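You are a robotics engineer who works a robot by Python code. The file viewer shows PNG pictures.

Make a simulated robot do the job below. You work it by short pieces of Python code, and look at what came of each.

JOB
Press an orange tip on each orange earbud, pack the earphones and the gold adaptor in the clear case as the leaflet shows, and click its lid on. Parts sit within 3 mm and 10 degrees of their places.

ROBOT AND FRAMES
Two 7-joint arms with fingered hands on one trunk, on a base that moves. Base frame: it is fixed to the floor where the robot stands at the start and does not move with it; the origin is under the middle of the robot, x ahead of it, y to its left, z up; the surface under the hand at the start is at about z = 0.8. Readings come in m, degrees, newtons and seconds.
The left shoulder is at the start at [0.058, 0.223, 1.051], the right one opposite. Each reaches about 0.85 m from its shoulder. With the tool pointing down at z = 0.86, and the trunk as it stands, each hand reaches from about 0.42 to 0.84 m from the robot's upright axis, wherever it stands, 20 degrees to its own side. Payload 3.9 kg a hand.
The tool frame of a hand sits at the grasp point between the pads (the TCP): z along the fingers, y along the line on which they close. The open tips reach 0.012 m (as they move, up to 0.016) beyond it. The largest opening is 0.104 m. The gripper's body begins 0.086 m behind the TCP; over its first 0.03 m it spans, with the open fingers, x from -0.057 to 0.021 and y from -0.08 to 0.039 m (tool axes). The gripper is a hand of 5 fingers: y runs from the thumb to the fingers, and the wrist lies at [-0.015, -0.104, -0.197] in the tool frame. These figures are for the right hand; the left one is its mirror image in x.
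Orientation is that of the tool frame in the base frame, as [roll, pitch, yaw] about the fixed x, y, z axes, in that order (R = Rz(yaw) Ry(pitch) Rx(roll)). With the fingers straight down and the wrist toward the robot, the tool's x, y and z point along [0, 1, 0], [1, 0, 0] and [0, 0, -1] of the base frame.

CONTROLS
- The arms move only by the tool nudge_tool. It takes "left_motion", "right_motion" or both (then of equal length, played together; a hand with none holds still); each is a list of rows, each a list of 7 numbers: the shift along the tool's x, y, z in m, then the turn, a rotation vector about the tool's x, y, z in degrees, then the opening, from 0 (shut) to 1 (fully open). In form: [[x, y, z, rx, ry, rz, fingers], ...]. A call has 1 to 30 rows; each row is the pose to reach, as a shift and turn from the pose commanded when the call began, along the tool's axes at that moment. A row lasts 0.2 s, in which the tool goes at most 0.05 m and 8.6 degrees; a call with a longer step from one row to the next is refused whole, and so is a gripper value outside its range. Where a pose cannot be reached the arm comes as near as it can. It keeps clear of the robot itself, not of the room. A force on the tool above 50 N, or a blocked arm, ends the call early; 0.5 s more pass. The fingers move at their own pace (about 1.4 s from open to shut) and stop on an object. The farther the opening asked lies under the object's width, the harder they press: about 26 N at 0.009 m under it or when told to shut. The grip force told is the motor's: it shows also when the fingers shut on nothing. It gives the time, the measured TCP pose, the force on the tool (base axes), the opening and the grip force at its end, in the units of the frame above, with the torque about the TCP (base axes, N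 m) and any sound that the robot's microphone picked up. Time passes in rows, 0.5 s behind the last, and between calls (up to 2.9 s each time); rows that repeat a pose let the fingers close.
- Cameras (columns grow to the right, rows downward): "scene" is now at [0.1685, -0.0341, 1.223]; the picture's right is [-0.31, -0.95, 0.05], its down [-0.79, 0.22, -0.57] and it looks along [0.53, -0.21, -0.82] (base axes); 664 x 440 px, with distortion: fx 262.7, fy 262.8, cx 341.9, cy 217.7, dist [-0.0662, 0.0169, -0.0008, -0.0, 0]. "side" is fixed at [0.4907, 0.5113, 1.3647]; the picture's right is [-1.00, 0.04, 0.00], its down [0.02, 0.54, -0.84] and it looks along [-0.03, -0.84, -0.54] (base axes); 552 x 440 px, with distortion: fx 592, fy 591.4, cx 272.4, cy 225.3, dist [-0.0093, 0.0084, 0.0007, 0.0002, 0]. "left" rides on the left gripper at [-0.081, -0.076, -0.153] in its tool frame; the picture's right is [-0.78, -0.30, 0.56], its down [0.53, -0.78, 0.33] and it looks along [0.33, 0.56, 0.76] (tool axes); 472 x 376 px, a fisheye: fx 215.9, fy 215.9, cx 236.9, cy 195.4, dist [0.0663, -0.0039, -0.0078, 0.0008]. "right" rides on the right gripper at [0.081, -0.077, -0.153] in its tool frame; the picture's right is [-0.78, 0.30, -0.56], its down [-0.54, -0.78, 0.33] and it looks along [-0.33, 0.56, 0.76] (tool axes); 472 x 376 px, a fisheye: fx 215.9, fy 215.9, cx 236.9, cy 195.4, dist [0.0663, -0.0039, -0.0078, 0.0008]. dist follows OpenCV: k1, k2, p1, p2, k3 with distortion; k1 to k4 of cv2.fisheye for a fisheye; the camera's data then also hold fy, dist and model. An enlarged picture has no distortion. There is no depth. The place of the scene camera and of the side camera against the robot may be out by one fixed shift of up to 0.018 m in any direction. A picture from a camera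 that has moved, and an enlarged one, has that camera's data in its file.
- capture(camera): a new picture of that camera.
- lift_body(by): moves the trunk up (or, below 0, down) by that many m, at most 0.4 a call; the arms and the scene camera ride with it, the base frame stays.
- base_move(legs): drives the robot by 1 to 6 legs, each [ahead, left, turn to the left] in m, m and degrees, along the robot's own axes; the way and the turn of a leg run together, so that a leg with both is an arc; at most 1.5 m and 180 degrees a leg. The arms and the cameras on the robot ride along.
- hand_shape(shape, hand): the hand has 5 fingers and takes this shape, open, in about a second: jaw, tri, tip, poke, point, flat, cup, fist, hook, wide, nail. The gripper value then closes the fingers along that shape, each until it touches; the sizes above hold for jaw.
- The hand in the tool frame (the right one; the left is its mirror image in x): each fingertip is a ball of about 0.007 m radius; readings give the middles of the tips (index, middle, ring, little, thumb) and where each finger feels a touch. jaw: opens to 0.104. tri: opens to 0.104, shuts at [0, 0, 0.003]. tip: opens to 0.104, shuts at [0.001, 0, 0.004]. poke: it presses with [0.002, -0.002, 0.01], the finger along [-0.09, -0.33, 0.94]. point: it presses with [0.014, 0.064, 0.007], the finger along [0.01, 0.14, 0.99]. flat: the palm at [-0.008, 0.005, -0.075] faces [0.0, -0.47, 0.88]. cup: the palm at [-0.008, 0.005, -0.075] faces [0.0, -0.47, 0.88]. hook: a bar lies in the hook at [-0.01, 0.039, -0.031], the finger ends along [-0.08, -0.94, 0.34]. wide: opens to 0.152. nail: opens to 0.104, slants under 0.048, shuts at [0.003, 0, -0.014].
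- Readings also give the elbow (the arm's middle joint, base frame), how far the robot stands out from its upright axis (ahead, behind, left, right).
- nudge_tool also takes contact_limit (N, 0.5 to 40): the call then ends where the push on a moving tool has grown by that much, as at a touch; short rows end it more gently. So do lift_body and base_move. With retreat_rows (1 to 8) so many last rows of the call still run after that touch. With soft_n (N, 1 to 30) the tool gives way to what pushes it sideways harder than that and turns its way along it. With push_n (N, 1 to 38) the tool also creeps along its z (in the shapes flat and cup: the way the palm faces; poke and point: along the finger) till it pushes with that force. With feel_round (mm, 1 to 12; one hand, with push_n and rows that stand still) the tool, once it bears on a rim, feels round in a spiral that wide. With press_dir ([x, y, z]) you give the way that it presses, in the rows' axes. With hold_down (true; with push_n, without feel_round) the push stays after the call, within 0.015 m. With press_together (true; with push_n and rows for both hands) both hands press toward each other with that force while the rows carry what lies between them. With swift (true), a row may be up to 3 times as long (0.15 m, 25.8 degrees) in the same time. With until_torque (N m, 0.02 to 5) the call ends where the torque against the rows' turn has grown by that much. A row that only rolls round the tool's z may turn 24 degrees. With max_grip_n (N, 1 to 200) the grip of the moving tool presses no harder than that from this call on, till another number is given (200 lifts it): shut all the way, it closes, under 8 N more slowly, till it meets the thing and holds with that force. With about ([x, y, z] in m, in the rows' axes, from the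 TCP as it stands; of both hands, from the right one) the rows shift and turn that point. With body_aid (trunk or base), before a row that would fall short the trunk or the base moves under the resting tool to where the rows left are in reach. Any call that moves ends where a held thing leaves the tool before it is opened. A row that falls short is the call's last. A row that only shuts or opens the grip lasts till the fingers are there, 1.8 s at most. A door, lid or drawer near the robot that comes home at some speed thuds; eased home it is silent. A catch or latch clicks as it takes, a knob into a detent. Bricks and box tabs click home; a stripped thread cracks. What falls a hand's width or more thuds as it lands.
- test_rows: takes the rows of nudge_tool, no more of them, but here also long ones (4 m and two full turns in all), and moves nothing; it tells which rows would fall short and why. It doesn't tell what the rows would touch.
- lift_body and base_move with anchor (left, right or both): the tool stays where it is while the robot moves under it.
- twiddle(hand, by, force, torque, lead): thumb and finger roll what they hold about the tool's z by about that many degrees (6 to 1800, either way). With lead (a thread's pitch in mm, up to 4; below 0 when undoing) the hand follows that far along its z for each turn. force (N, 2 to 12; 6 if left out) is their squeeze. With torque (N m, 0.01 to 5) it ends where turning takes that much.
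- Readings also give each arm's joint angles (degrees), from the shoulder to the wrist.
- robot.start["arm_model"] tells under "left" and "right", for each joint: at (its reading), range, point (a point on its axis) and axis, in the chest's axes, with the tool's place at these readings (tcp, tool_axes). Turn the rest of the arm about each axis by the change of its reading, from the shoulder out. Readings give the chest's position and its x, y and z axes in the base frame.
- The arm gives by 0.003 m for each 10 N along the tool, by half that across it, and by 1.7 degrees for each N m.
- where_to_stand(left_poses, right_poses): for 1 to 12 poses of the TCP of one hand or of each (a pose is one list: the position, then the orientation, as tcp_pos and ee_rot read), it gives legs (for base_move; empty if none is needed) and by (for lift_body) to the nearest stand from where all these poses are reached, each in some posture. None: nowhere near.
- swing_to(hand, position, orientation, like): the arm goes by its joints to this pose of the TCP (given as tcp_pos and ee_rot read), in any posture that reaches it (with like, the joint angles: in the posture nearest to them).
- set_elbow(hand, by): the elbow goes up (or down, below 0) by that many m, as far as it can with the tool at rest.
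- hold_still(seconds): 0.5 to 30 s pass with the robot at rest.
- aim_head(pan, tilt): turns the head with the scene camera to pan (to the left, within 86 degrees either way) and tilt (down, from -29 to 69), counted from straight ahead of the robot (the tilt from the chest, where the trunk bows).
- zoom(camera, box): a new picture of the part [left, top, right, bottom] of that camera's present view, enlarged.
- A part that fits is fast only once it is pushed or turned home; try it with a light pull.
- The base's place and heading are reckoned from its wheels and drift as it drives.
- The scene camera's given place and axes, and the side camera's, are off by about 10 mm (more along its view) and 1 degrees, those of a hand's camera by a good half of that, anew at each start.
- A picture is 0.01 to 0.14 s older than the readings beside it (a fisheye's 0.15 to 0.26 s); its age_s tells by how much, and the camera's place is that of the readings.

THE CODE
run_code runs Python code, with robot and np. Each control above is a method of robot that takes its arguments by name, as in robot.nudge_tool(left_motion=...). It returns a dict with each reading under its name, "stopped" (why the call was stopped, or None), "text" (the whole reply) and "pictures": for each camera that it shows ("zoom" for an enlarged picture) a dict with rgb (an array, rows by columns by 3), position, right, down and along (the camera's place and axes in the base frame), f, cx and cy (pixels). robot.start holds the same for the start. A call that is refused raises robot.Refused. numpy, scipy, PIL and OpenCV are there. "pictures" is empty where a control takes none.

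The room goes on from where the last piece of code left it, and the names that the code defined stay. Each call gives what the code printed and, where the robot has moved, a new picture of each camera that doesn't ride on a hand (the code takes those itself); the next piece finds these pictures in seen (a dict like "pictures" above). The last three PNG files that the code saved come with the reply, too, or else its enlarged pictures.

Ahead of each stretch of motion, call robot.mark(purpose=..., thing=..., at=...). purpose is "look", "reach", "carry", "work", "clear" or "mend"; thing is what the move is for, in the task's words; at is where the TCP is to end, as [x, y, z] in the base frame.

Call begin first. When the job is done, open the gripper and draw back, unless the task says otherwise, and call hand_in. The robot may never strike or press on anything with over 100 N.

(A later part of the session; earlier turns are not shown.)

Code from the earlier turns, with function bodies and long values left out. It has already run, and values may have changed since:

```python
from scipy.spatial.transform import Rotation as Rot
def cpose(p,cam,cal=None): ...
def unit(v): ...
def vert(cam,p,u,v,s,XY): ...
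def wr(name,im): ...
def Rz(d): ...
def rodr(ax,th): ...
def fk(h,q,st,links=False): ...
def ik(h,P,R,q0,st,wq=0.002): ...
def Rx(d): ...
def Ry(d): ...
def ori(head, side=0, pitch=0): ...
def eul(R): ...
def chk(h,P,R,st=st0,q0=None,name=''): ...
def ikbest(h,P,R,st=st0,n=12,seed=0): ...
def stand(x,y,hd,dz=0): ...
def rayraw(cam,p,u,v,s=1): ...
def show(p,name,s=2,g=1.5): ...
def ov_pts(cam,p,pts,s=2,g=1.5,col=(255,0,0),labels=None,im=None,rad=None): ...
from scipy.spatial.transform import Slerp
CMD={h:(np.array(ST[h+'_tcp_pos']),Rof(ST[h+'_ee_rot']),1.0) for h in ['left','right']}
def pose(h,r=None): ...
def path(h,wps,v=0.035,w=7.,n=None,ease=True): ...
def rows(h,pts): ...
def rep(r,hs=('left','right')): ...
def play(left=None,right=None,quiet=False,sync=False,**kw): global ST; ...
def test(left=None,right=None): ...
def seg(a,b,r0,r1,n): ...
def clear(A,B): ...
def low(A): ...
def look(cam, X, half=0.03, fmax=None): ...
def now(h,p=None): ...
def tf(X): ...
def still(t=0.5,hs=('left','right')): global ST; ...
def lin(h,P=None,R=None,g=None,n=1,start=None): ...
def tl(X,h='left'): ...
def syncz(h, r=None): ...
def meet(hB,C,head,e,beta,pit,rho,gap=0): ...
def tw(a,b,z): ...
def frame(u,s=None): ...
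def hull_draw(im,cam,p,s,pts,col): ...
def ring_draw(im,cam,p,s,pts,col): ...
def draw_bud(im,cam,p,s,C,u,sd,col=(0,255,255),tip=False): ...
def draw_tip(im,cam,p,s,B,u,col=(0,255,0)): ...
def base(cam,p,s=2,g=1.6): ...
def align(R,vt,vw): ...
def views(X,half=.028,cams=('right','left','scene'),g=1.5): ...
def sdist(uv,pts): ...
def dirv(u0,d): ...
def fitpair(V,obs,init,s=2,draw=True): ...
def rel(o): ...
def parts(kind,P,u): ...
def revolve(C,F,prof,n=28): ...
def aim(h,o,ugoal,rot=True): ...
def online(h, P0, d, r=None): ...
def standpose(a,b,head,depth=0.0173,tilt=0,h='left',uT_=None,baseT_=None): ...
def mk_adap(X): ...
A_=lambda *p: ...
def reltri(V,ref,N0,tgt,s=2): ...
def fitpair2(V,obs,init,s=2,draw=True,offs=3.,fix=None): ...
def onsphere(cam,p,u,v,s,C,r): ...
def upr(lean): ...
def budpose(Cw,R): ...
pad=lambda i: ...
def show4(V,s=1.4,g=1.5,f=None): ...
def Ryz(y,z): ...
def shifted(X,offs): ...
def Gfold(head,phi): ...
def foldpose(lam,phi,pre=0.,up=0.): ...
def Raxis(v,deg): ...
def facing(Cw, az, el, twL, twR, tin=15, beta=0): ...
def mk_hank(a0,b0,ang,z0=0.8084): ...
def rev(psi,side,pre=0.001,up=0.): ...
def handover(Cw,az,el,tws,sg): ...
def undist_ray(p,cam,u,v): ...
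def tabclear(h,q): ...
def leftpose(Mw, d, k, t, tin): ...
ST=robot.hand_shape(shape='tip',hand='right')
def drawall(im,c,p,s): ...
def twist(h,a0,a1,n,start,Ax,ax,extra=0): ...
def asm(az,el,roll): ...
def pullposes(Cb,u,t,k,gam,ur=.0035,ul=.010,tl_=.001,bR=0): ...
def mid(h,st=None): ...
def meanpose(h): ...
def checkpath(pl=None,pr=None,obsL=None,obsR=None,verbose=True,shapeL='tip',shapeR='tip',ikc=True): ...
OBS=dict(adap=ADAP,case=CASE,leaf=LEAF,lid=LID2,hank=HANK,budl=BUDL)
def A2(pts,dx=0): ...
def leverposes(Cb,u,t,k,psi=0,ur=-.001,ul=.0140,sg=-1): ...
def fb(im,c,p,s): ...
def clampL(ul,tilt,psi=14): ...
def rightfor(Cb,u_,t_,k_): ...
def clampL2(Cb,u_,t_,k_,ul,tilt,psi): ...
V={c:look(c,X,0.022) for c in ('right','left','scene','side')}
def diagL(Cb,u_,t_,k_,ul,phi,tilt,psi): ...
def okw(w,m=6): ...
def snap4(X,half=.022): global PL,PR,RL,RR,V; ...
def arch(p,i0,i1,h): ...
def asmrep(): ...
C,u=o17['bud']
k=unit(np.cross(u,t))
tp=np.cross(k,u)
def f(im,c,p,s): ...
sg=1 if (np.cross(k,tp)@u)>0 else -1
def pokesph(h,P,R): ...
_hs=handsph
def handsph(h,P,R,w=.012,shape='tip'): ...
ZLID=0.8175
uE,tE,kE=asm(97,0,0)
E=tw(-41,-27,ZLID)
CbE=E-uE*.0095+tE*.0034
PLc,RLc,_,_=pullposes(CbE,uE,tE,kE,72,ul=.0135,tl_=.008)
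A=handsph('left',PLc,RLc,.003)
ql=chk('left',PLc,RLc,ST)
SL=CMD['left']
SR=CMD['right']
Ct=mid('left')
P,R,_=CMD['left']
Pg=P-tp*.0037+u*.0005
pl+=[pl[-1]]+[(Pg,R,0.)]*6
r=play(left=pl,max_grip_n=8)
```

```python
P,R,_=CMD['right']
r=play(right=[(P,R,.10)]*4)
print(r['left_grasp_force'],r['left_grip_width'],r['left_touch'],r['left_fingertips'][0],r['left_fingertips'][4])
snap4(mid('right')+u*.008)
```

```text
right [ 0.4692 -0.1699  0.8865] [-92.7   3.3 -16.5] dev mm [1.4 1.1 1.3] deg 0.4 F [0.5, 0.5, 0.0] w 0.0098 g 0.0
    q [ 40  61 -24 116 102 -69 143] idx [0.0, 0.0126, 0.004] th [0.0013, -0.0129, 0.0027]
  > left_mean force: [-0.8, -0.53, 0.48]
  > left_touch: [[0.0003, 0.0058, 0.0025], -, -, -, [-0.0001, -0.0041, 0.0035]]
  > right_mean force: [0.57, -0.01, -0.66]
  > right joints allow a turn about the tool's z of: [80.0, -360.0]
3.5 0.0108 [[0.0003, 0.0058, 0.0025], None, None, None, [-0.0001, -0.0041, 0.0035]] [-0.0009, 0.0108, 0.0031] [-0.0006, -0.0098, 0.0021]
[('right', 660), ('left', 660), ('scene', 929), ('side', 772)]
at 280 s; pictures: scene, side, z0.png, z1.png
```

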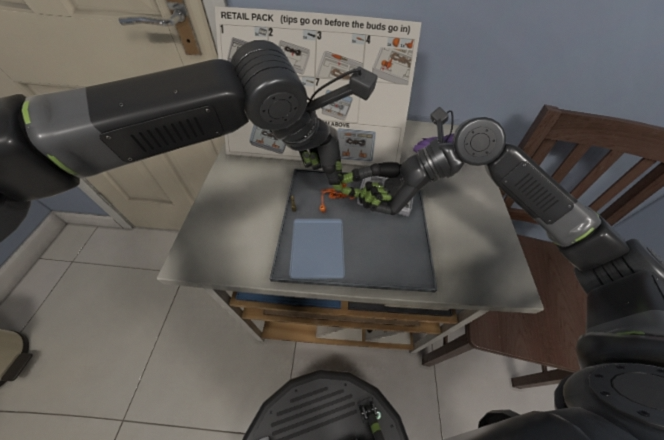

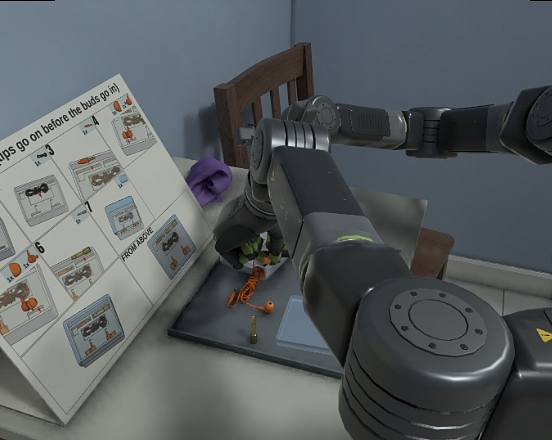

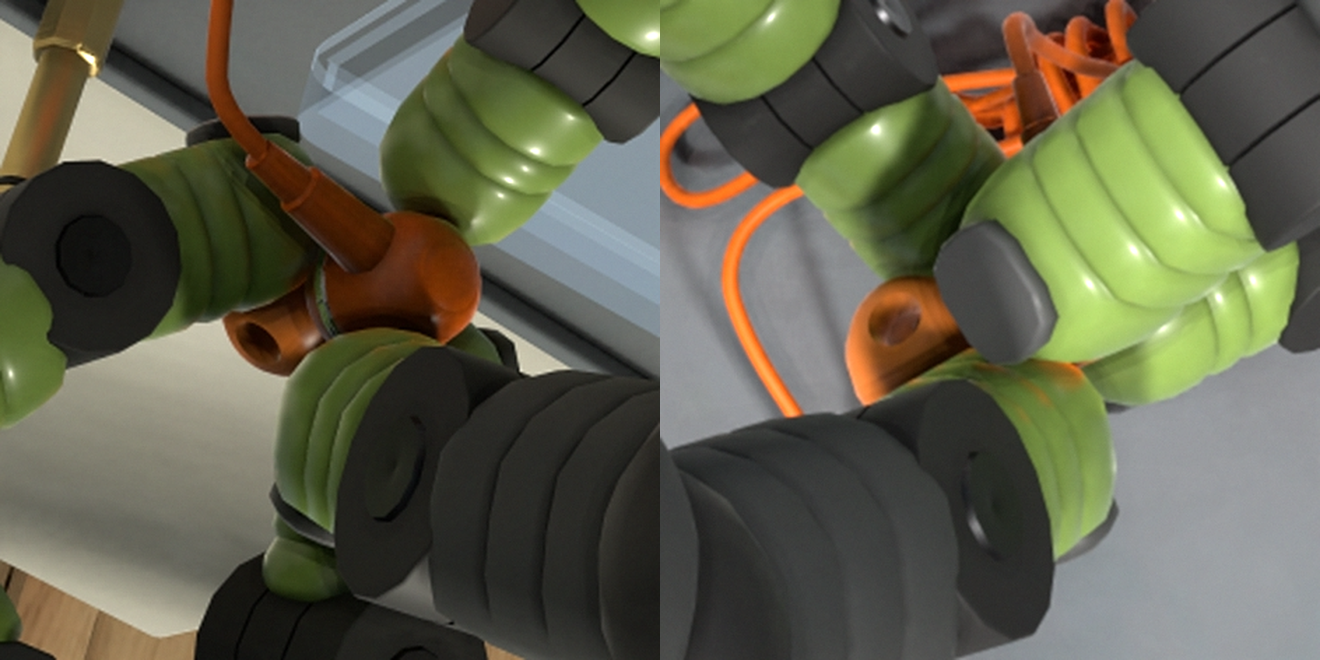

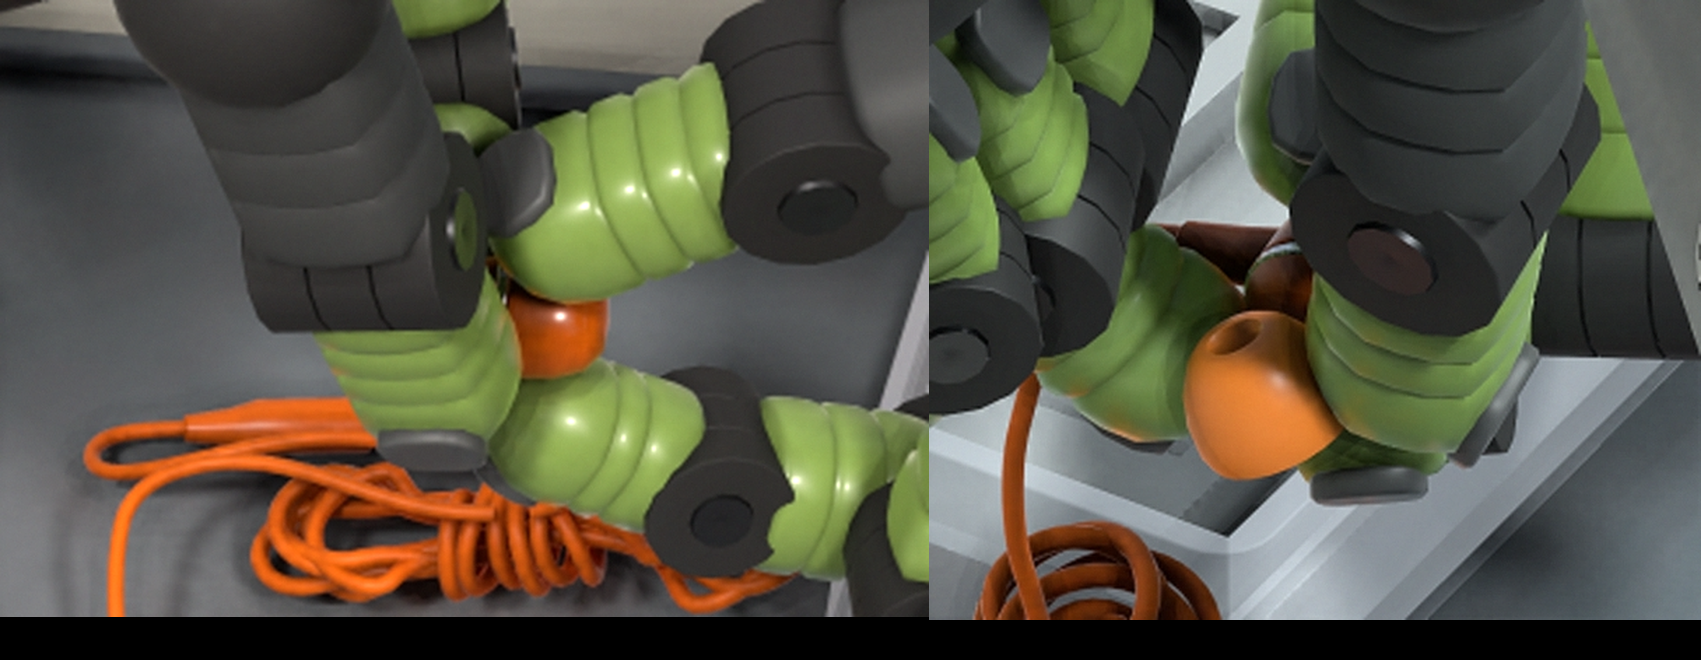

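```python
P,R,_=CMD['right']
pr=path('right',[(P-u*.022+np.array([0,0,.004]),R,.10),(P-u*.065+np.array([0,0,.045]),R,.3)],n=12)
CbS=E+uE*.002+tE*.0057
PLh,RLh,_,_=pullposes(CbS+tE*.013,uE,tE,kE,70,ul=.0105,tl_=0.)
Pl,Rl,_=CMD['left']
pl=[CMD['left']]*3+path('left',[(tw(-28,-14,.868),Slerp([0,1],Rot.from_matrix([Rl,RLh]))(.6).as_matrix(),0),(PLh,RLh,0.)],n=9)
w=checkpath(pl,pr,OBS,OBS)
if okw(w):
    robot.mark(purpose='mend',thing='right earbud with its tip',at=PLh.tolist())
    r=play(left=pl+[pl[-1]]*2,right=pr+[pr[-1]]*2)
    snap4(mid('left')-uE*.004,.025)
```

```text
12 rows {'l-adap': (26.7, 11), 'l-case': (59.8, 0), 'l-leaf': (126.0, 0), 'l-lid': (10.0, 11), 'l-hank': (48.6, 11), 'l-budl': (23.6, 11), 'l-low': (20.3, 11), 'l-ikerr': (-0.0, 11), 'l-margin': (28.4, 2), 'l-tab': (163.0, 11), 'r-adap': (95.4, 0), 'r-case': (14.3, 0), 'r-leaf': (87.3, 0), 'r-lid': (49.2, 0), 'r-hank': (44.8, 0), 'r-budl': (52.9, 0), 'r-low': (38.2, 0), 'r-ikerr': (-0.0, 11), 'r-margin': (28.4, 9), 'r-tab': (112.0, 0), 'hands': (7.5, 0)} {'left': [94, 12, -90, 111, 47, -71, 96], 'right': [45, 81, -32, 116, 124, -62, 131]}
left [ 0.4297 -0.1394  0.8375] [-179.9   20.    74.1] dev mm [ 0.6  0.7 -1.7] deg 0.1 F [0.4, -1.2, 0.0] w 0.0109 g 3.0
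    q [102  11 -97 112  50 -66 102] idx [-0.0009, 0.0108, 0.0031] th [-0.0001, -0.0098, 0.0015]
right [ 0.4417 -0.2302  0.9283] [-92.7   2.9 -16.6] dev mm [ 0.4 -0.   1.9] deg 0.4 F [-0.3, 0.5, 0.0] w 0.0316 g 0.0
    q [ 32  74 -12 116 117 -70 136] idx [-0.0003, 0.0219, 0.0042] th [0.0009, -0.0249, 0.0027]
  > left_mean force: [0.2, -0.09, 0.37]
  > left_touch: [[0.0013, 0.0055, 0.003], -, -, -, [0.0015, -0.003, 0.0035]]
  > right_mean force: [-0.01, -0.33, -0.38]
  > left joints allow a turn about the tool's z of: [50.0, -100.0]
  > right joints allow a turn about the tool's z of: [80.0, -300.0]
[('right', 660), ('left', 660), ('scene', 929), ('side', 772)]
at 283 s; pictures: scene, side, z0.png, z1.png
```

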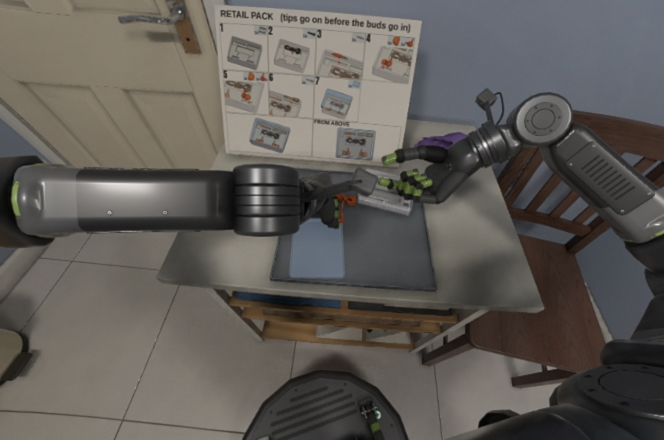

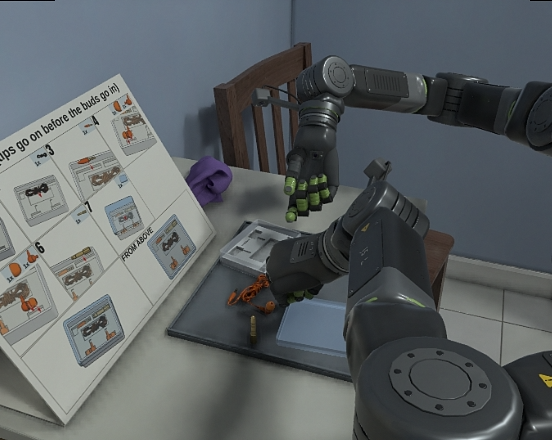

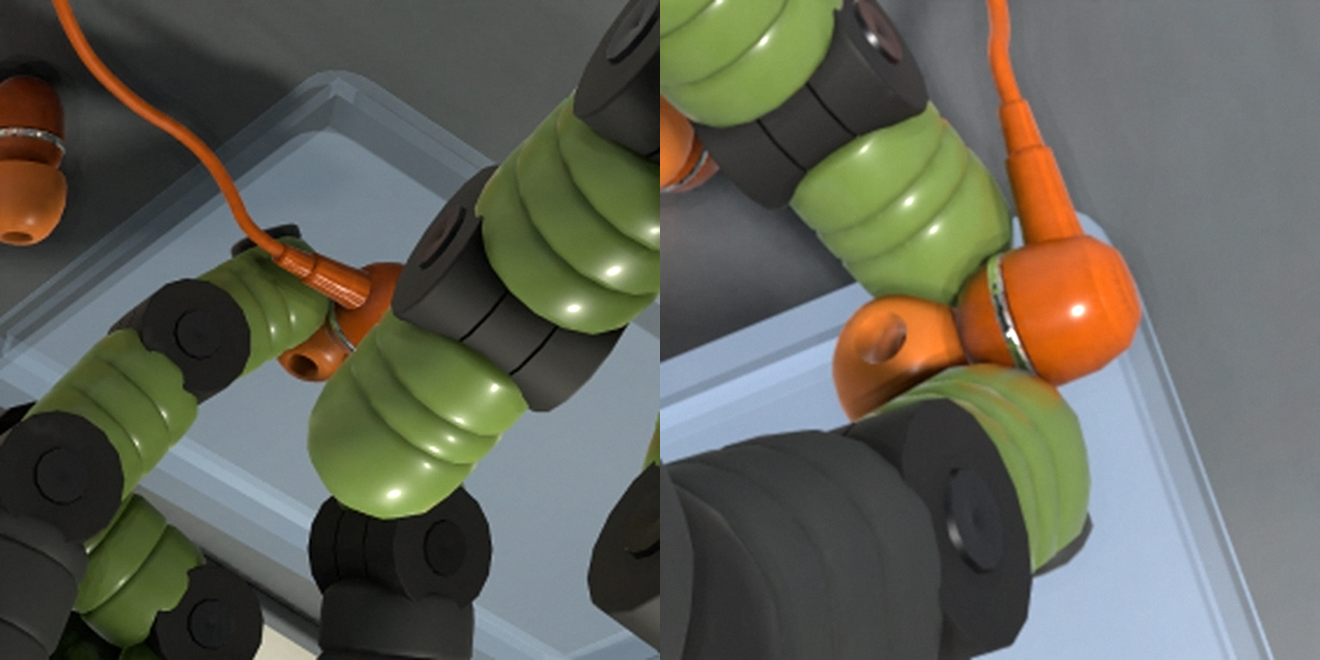

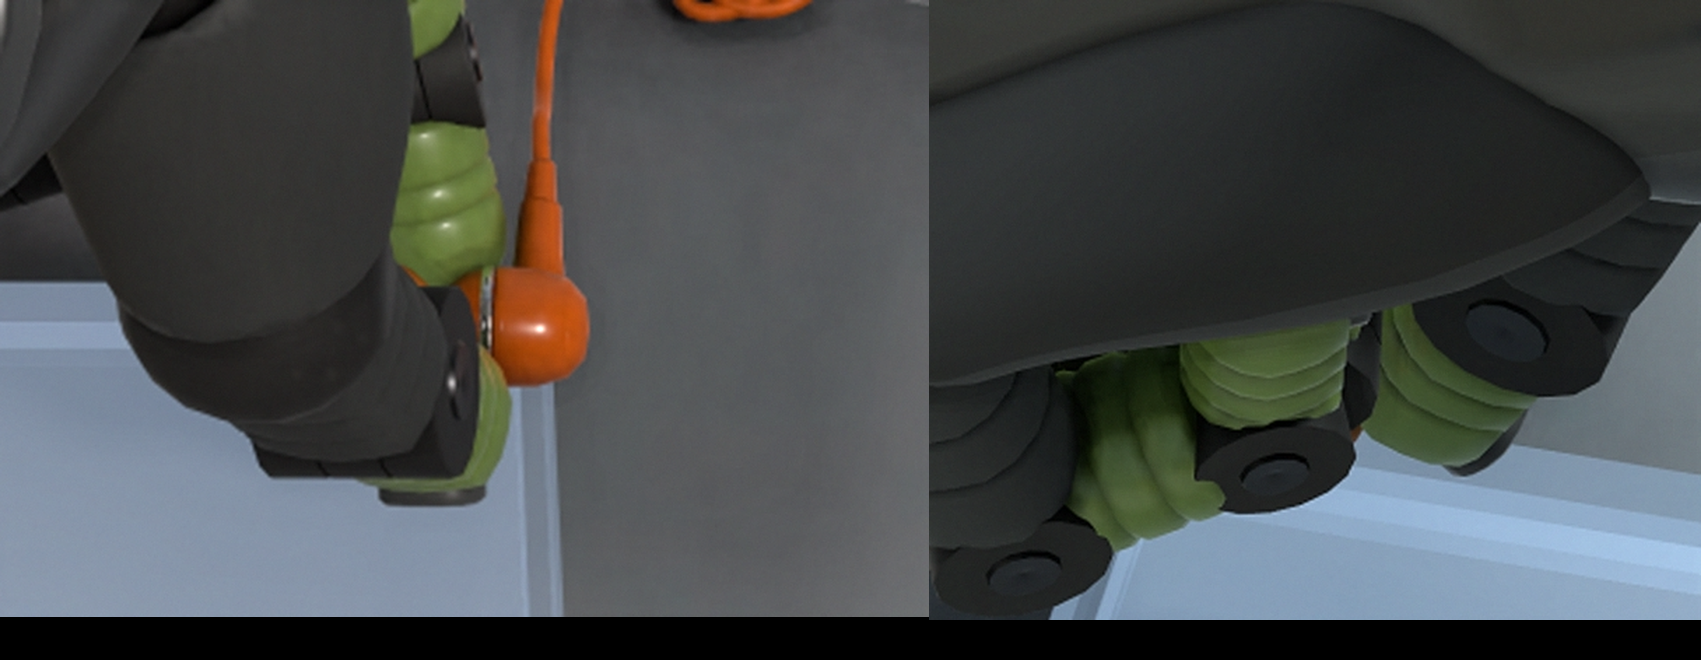

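```python
obs={('bud','scene'):{'body':A2([(500,268),(545,268),(570,280),(586,305),(588,340),(578,370),(550,384),(520,386)]),'ring':A2([(487,275),(486,310),(488,345)])},
('tip','left'):{'sil':A2([(900,296),(870,301),(845,328),(834,365),(838,398),(850,418),(935,303),(955,315)],660),'hole':A2([(883,338)],660)[0]},
('bud','left'):{'body':A2([(965,285),(957,310),(962,345),(1000,251),(1085,236),(1115,250),(1135,285),(1141,320),(1130,352),(1058,385)],660),'ring':A2([(995,265),(1000,305),(1013,345),(1028,370)],660)},
('tip','right'):{'sil':A2([(277,357),(290,375),(315,381),(335,372)]),'hole':A2([(302,364)])[0]},
('bud','right'):{'body':A2([(370,267),(395,262)]),'ring':A2([(334,315),(340,335),(352,350)])}}
C0=mid('left')-uE*.009
o18=fitpair2(V,obs,{'tip':(C0+uE*.0125-tE*.003,tE),'bud':(C0,uE)},s=1.4,offs=1.5)
B,t=o18['tip'];C,u=o18['bud'];k=unit(np.cross(u,t));tp=np.cross(k,u);asmrep()
def onplane(cam,p,uv,z,s=1.4):
    o,R=cpose(p,cam);x=(np.array(uv,float)+.5)/s-.5
    d=R@np.array([(x[0]-p['cx'])/p['f'],(x[1]-p['cy'])/p['f'],1.]);return o+d*(z-o[2])/d[2]
for z in (.8165,.818):
    print(z,'scene',[tf(onplane('scene',V['scene'],q,z))[:2] for q in ((553,400),(562,610))],'left',[tf(onplane('left',V['left'],(q[0]-660,q[1]),z))[:2] for q in ((1150,335),(1268,650))],'right',[tf(onplane('right',V['right'],q,z))[:2] for q in ((375,107),(480,178))])
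def f(im,c,p,s):
    draw_tip(im,c,p,s,B,t);draw_bud(im,c,p,s,C,u,k);fb(im,c,p,s)
show4(V,f=f)
```

```text
rms 0.97 offsets [[2.8, -0.1], [-0.7, 0.4], [-0.4, 0.2], [0.0, 0.0]] scale % [-1.9 -1.8]
kink 89.23554762049518 base in (u,t,k) [12.7129 -4.6647  0.8467]
right u [ 0.0399 -0.0425  0.9983] t [ 0.0603 -0.9977 -0.0315] balls in asm [array([-70.2,  71.8,  30.5]), array([-69.6, 118.7,  28.9])]
left u [ 0.9424  0.0494 -0.3309] t [-0.3219  0.1122 -0.9401] balls in asm [array([ 8.9,  1.3, 10.4]), array([  9.2,   0.2, -10.2])]
az/el/roll 94.21078550328005 -0.5140545151552754 6.360218858665128 [-39.4 -21.9  23.2]
0.8165 scene [array([-33.2, -25.5]), array([-56.8, -28.4])] left [array([-35.2, -25.4]), array([-62.9, -29.1])] right [array([-27.5, -31.2]), array([-44.7, -33. ])]
0.818 scene [array([-34.2, -25.5]), array([-57.8, -28.4])] left [array([-35.8, -25.6]), array([-63.3, -29.3])] right [array([-26.5, -32.6]), array([-43.6, -34.4])]
[('right', 660), ('left', 660), ('scene', 929), ('side', 772)]
at 283 s; pictures: z0.png, z1.png
```

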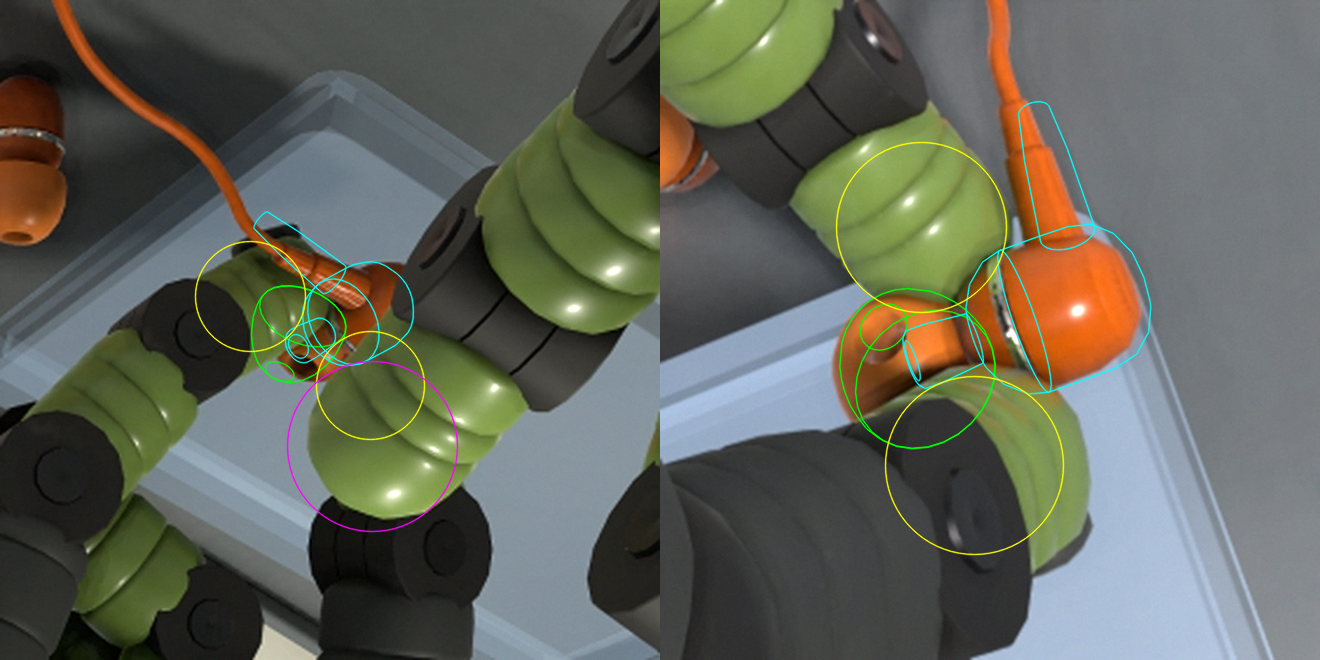

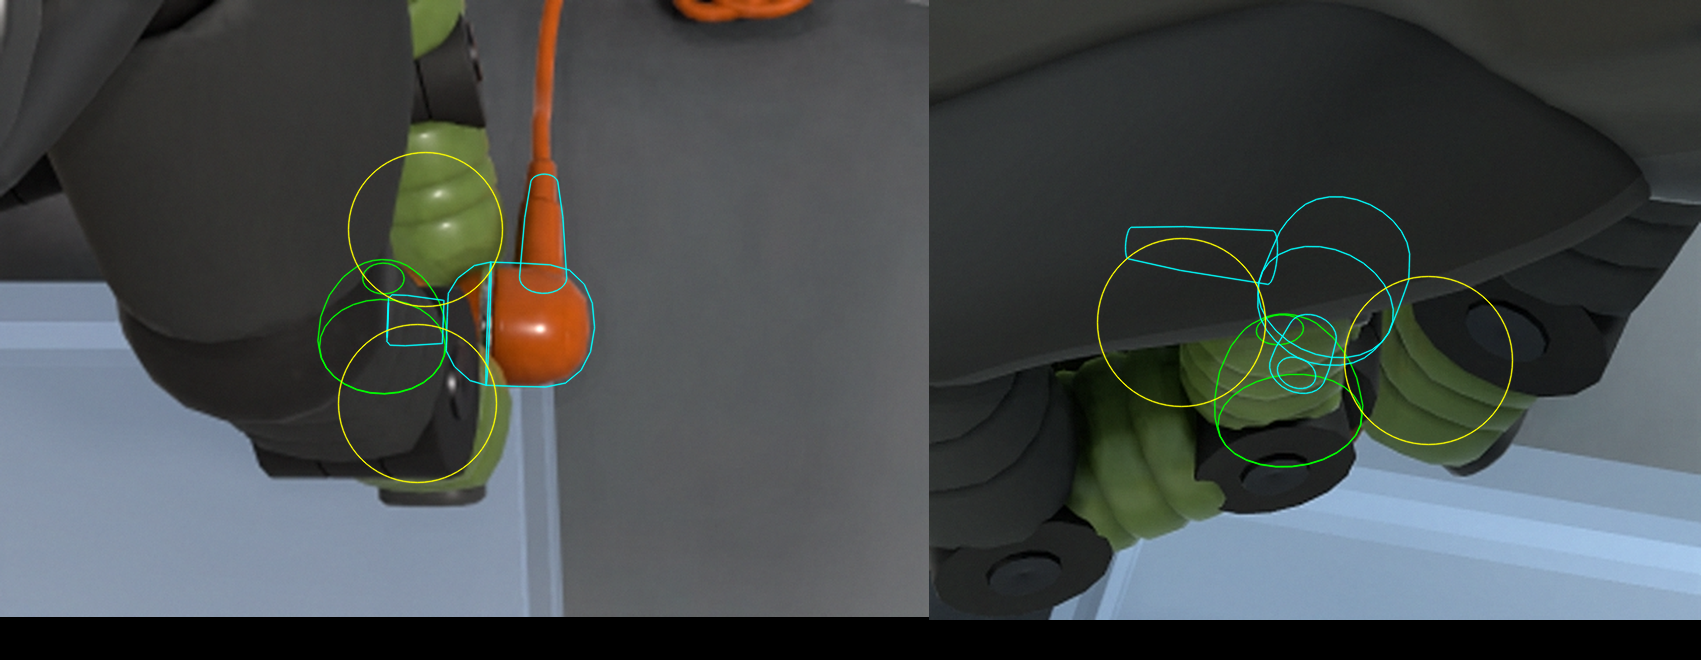

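```python
P,R,_=CMD['left']
Pg=P-uE*.002+np.array([0,0,-.008])
pl=lin('left',Pg,R,0.,n=2);pl+=lin('left',Pg-np.array([0,0,.008]),R,0.,n=8,start=pl[-1])
r=play(left=pl,contact_limit=1.5)
print('ball heights',[ (pose('left')[0]+pose('left')[1]@np.array(ST['left_fingertips'][i]))[2] for i in (0,4)])
snap4(mid('left')-uE*.004,.025)
```

```text
left [ 0.4281 -0.1412  0.8322] [-179.8   19.9   74.1] dev mm [0. 0. 0.] deg 0.0 F [0.4, 0.7, 3.6] w 0.0083 g 3.3
    q [101  11 -98 111  49 -65 103] idx [-0.0009, 0.0108, 0.0031] th [-0.0002, -0.0096, 0.0027]
  > left_touch: [[0.0005, 0.0056, 0.0031], -, -, -, [0.0032, -0.0084, 0.0068]]
  > left joints allow a turn about the tool's z of: [50.0, -100.0]
  > stopped in row 5 (left hand): the force on the tool changed by as much as was asked; the commanded pose now lies on the row's line, as far along as the tool got
STOPPED stopped in row 5 (left hand): the force on the tool changed by as much as was asked; the commanded pose now lies on the row's line, as far along as the tool got
ball heights [np.float64(0.8295560182047087), np.float64(0.8297608227277987)]
[('right', 660), ('left', 660), ('scene', 929), ('side', 772)]
at 285 s; pictures: scene, side, z0.png, z1.png
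```

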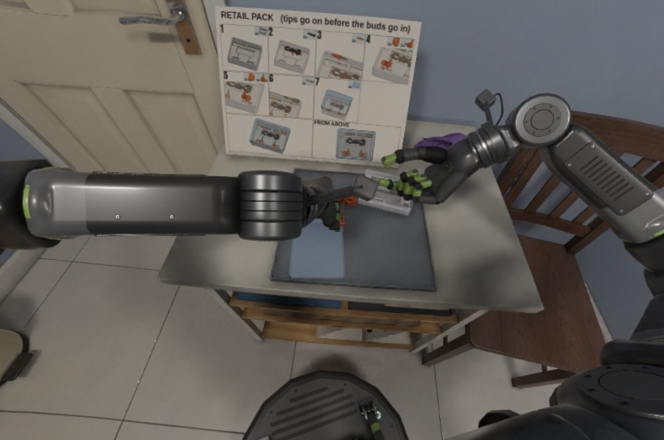

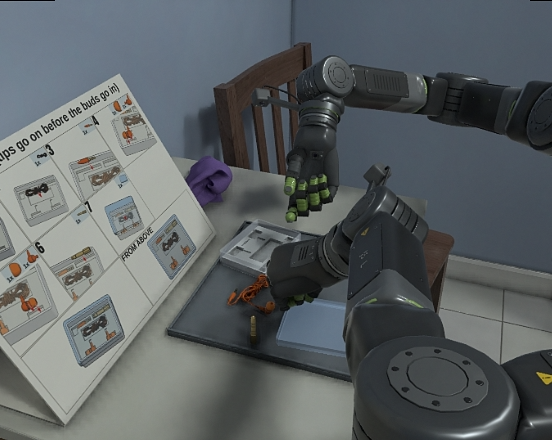

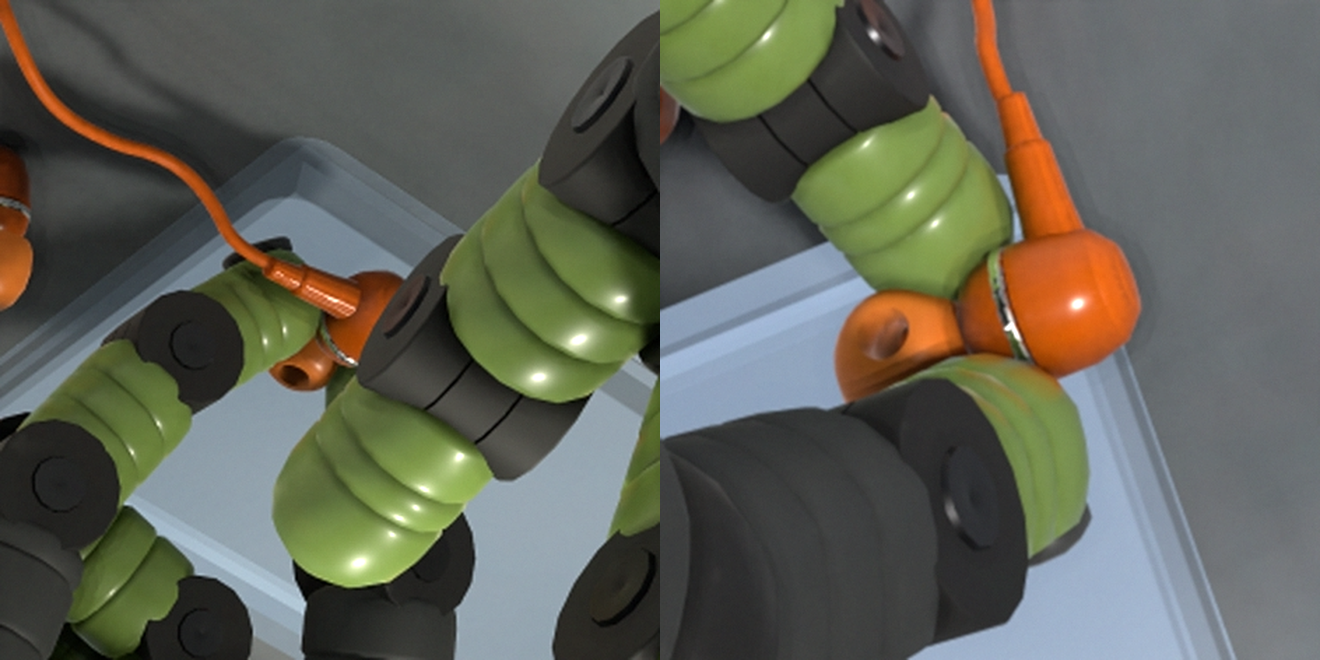

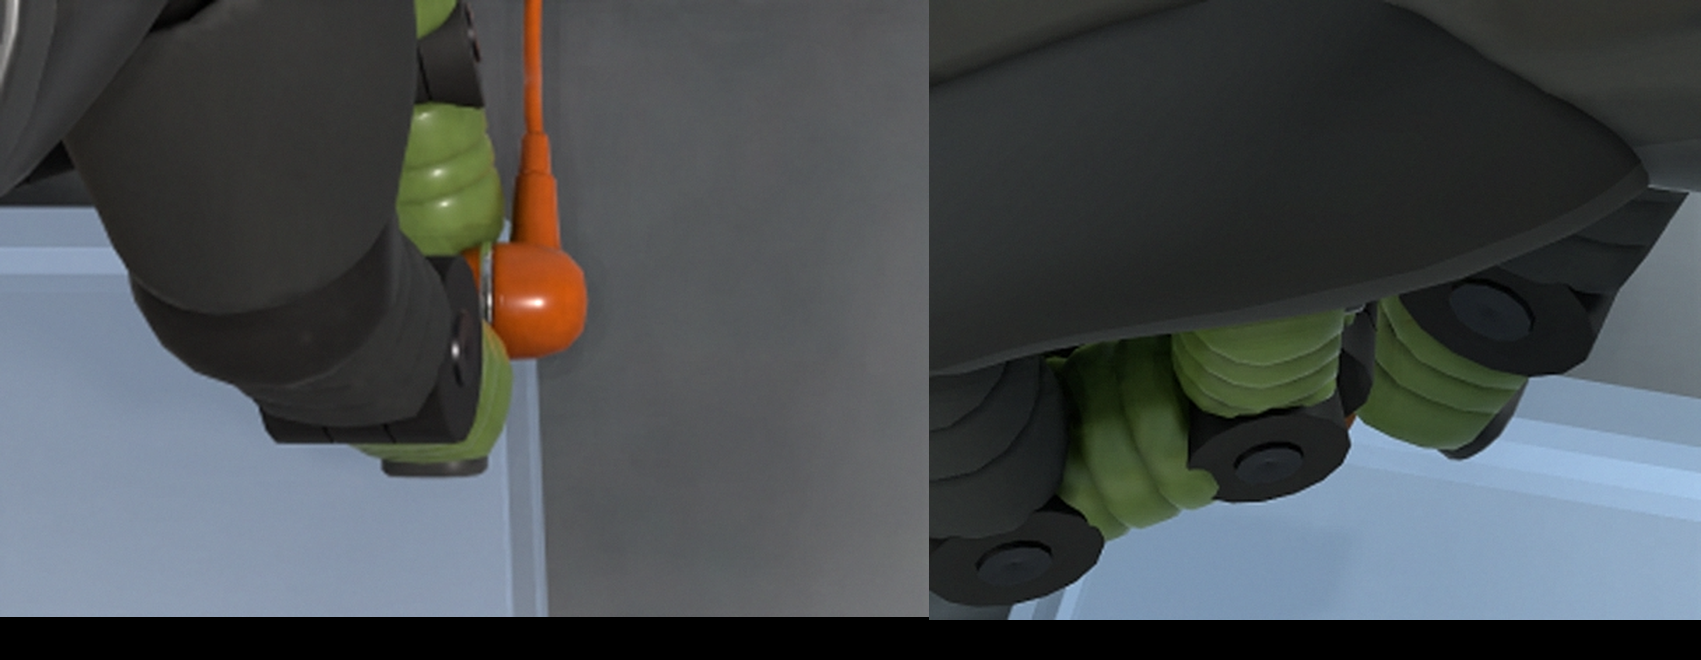

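```python
P,R,_=CMD['left'];Pg=P+np.array([0,0,.0004])
r=play(left=[(Pg,R,0.),(Pg,R,.125),(Pg,R,.125),(Pg,R,.125),(Pg,R,.125)])
snap4(mid('left')-uE*.004-tE*.003,.025)
```

```text
left [ 0.4272 -0.1417  0.8319] [-179.8   20.1   74.2] dev mm [-0.9 -0.5 -0.7] deg 0.2 F [0.1, 0.6, 1.0] w 0.0093 g 0.1
    q [101  11 -98 111  49 -65 103] idx [-0.0006, 0.0124, 0.0032] th [0.0, -0.0127, 0.0029]
  > left_mean force: [0.27, -0.07, 0.87]
  > left_touch: [-, -, -, -, [0.0046, -0.0142, 0.0127]]
  > right_mean force: [0.19, -0.25, -0.07]
  > left joints allow a turn about the tool's z of: [50.0, -100.0]
[('right', 660), ('left', 660), ('scene', 929), ('side', 772)]
at 288 s; pictures: scene, side, z0.png, z1.png
```

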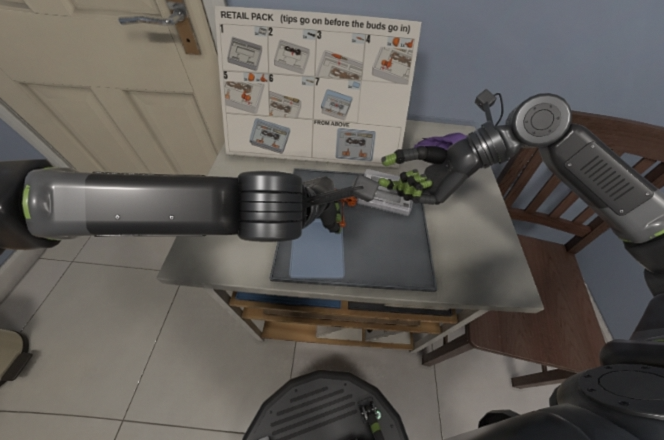

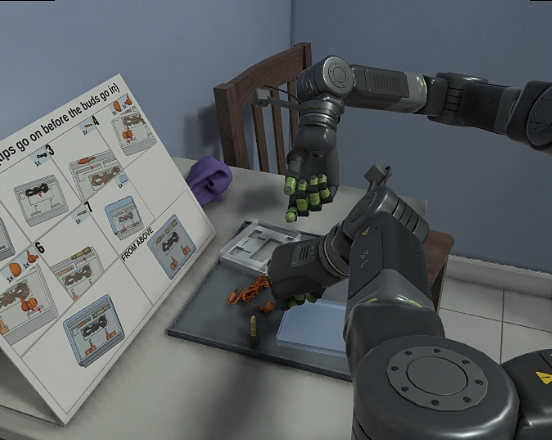

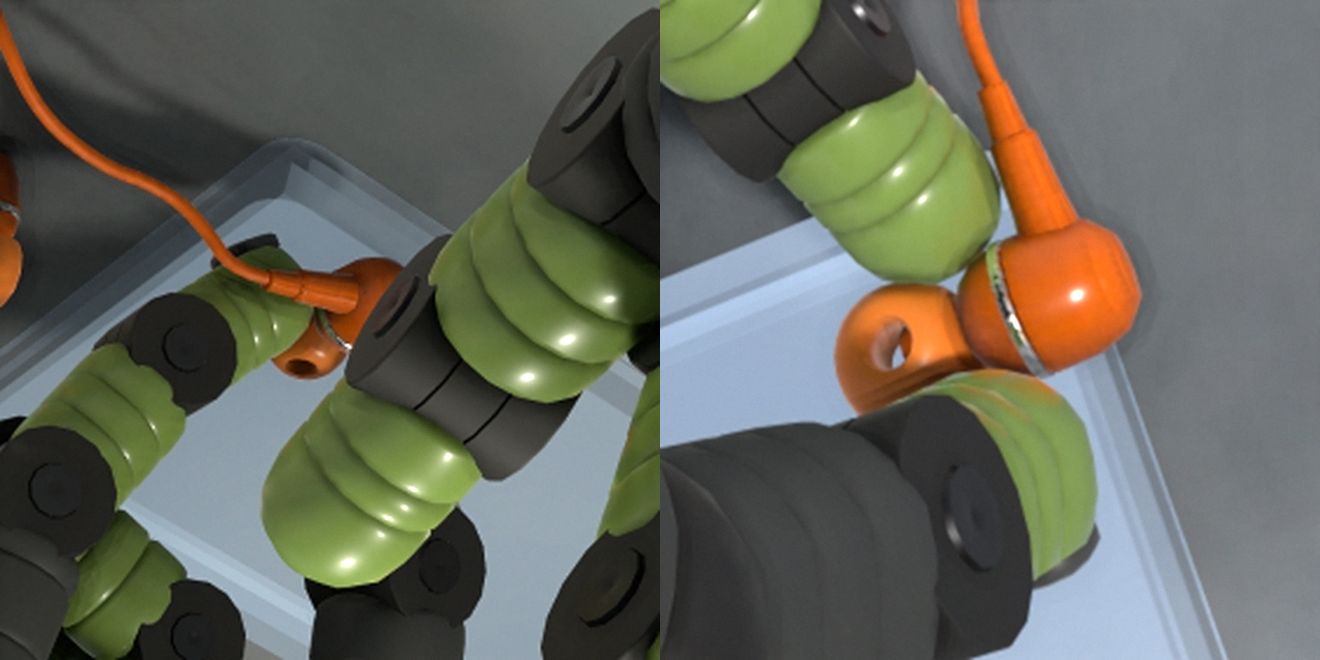

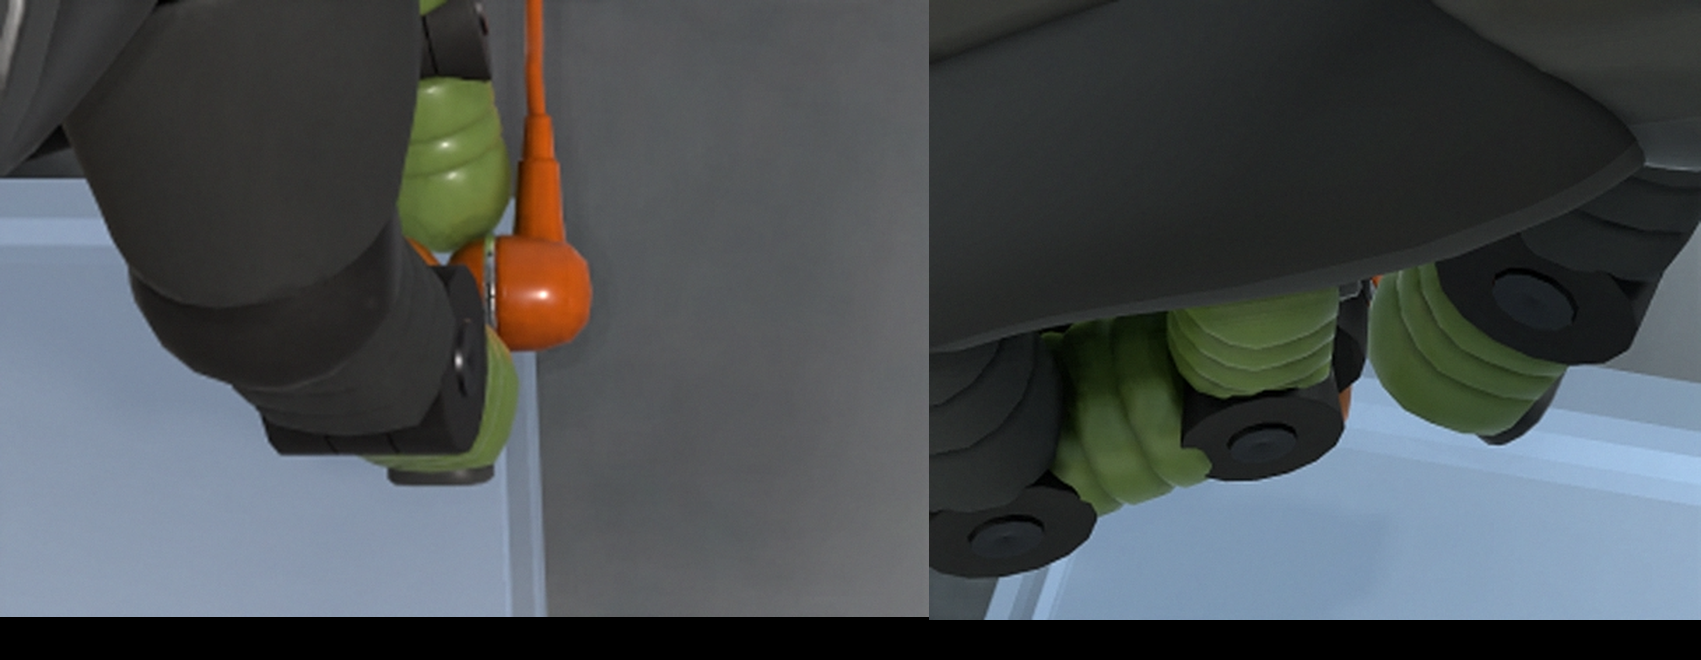

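```python
Rp=ori(-23+76,0,27);FP=np.array([.002,-.002,.010])
Xs=tw(-48,-62,.850);Pp=Xs-Rp@FP
P,R,_=CMD['right'];print(np.degrees(Rot.from_matrix(Rp@R.T).magnitude()),Rot.from_matrix(Rp@R.T).as_rotvec())
CMD_=CMD['right'];CMD['right']=(P,R,0.)
for Rmid,Pm in ((None,tw(10,-130,.93)),(ori(-23+0,55,0),tw(10,-130,.93)),(ori(-23+10,45,10),tw(20,-130,.92))):
    if Rmid is None: Rmid=Slerp([0,1],Rot.from_matrix([R,Rp]))(.5).as_matrix()
    pr=path('right',[(Pm,Rmid,0),(Pp,Rp,0)],w=7.5,v=.02)
    w=checkpath(None,pr,OBS,OBS,shapeR='poke')
    print(max(np.degrees(Rot.from_matrix(a[1]@b[1].T).magnitude()) for a,b in zip(pr[:-1],pr[1:])))
CMD['right']=CMD_
```

```text
171.67585460514096 [-1.1039 -2.2724  1.611 ]
27 rows {'r-adap': (131.0, 26), 'r-case': (57.3, 5), 'r-leaf': (117.8, 7), 'r-lid': (42.2, 26), 'r-hank': (82.1, 26), 'r-budl': (83.3, 26), 'r-low': (41.9, 26), 'r-ikerr': (-0.0, 26), 'r-margin': (9.2, 26), 'r-tab': (58.0, 26), 'hands': (37.4, 26)} {'left': [101, 11, -98, 111, 49, -65, 103], 'right': [8, 59, 4, 135, 85, -50, -17]}
6.834588206502484
28 rows {'r-adap': (131.0, 27), 'r-case': (59.1, 6), 'r-leaf': (134.2, 4), 'r-lid': (42.2, 27), 'r-hank': (82.1, 27), 'r-budl': (83.3, 27), 'r-low': (41.9, 27), 'r-ikerr': (-0.0, 27), 'r-margin': (6.2, 14), 'r-tab': (57.0, 27), 'hands': (37.4, 27)} {'left': [101, 11, -98, 111, 49, -65, 103], 'right': [8, 59, 4, 135, 84, -50, -17]}
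6.87103858459863
28 rows {'r-adap': (131.0, 27), 'r-case': (58.0, 5), 'r-leaf': (128.9, 18), 'r-lid': (42.2, 27), 'r-hank': (82.1, 27), 'r-budl': (83.3, 27), 'r-low': (41.9, 27), 'r-ikerr': (-0.0, 27), 'r-margin': (6.3, 15), 'r-tab': (140.0, 27), 'hands': (37.4, 27)} {'left': [101, 11, -98, 111, 49, -65, 103], 'right': [-16, 108, 3, 135, 40, 3, 45]}
6.886301892875201
at 288 s; pictures: none, as the robot has not moved
```

```python
robot.mark(purpose='mend',thing='right earbud',at=Pp.tolist())
ST=robot.hand_shape(shape='poke',hand='right');P,R,_=CMD['right'];CMD['right']=(P,R,1.)
Rmid=Slerp([0,1],Rot.from_matrix([R,Rp]))(.5).as_matrix()
pr=path('right',[(tw(10,-130,.93),Rmid,1.),(Pp,Rp,1.)],w=7.5,v=.02)
print(len(pr));tr=robot.test_rows(right_motion=rows('right',pr));print(tr['text'][-400:])
```

```text
27
every row is in reach
right fingertips at the last pose, as now bent (base frame): [[0.406, -0.182, 0.859], [0.398, -0.211, 0.897], [0.407, -0.226, 0.904], [0.414, -0.237, 0.91], [0.385, -0.197, 0.893]]
at 290 s; pictures: scene, side
```

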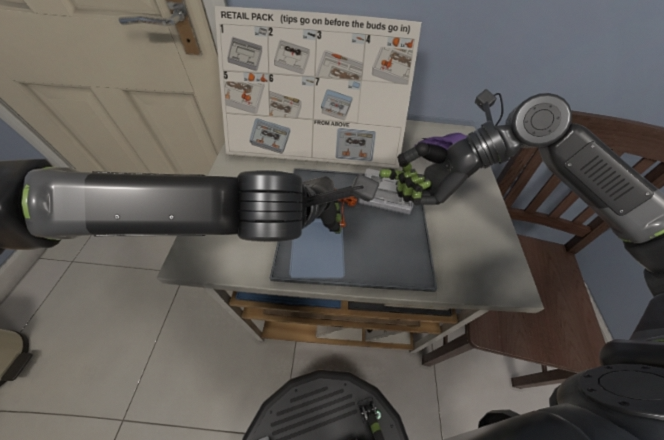

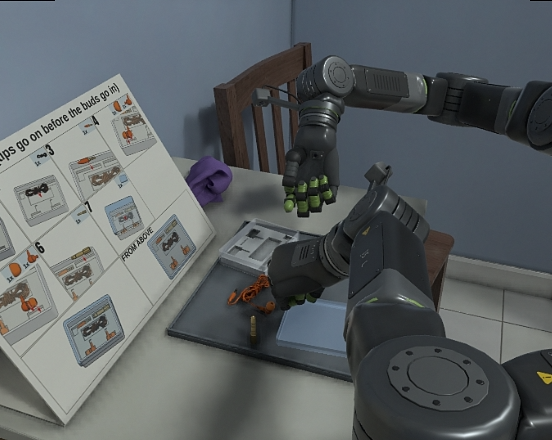

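```python
P,R,g=CMD['left']
pl=[CMD['left']]*20+lin('left',P+np.array([0,0,.002]),n=2);pl+=lin('left',P+np.array([0,0,.002])+uE*.004,n=3,start=pl[-1])
r=play(left=pl,right=pr+[pr[-1]]*2)
print(r['right_elbow'])
snap4(mid('left')-uE*.008-tE*.005,.025)
```

```text
left [ 0.4293 -0.1387  0.8315] [-179.8   19.9   74.2] dev mm [ 0.1 -1.3 -3.1] deg 0.1 F [-0.1, 0.0, -1.5] w 0.0145 g 0.0
    q [101  12 -98 112  49 -65 102] idx [-0.0001, 0.0145, 0.0038] th [0.0003, -0.0136, 0.0027]
right [ 0.4054 -0.1856  0.8606] [153.1   0.2 143.3] dev mm [1.6 0.9 0.8] deg 0.4 F [0.2, 0.5, -0.2] w 0.0 g 0.2
    q [ 10  55   5 135  83 -55 -18] idx [0.0016, -0.001, 0.0036] th [0.006, -0.0045, -0.0408]
  > left_mean force: [0.25, 0.12, 0.16]
  > right_mean force: [-0.04, 0.21, 0.23]
  > left joints allow a turn about the tool's z of: [50.0, -100.0]
  > right joints allow a turn about the tool's z of: [20.0, -200.0]
[0.0784, -0.4906, 0.8625]
[('right', 660), ('left', 660), ('scene', 929), ('side', 772)]
at 300 s; pictures: scene, side, z0.png, z1.png
```

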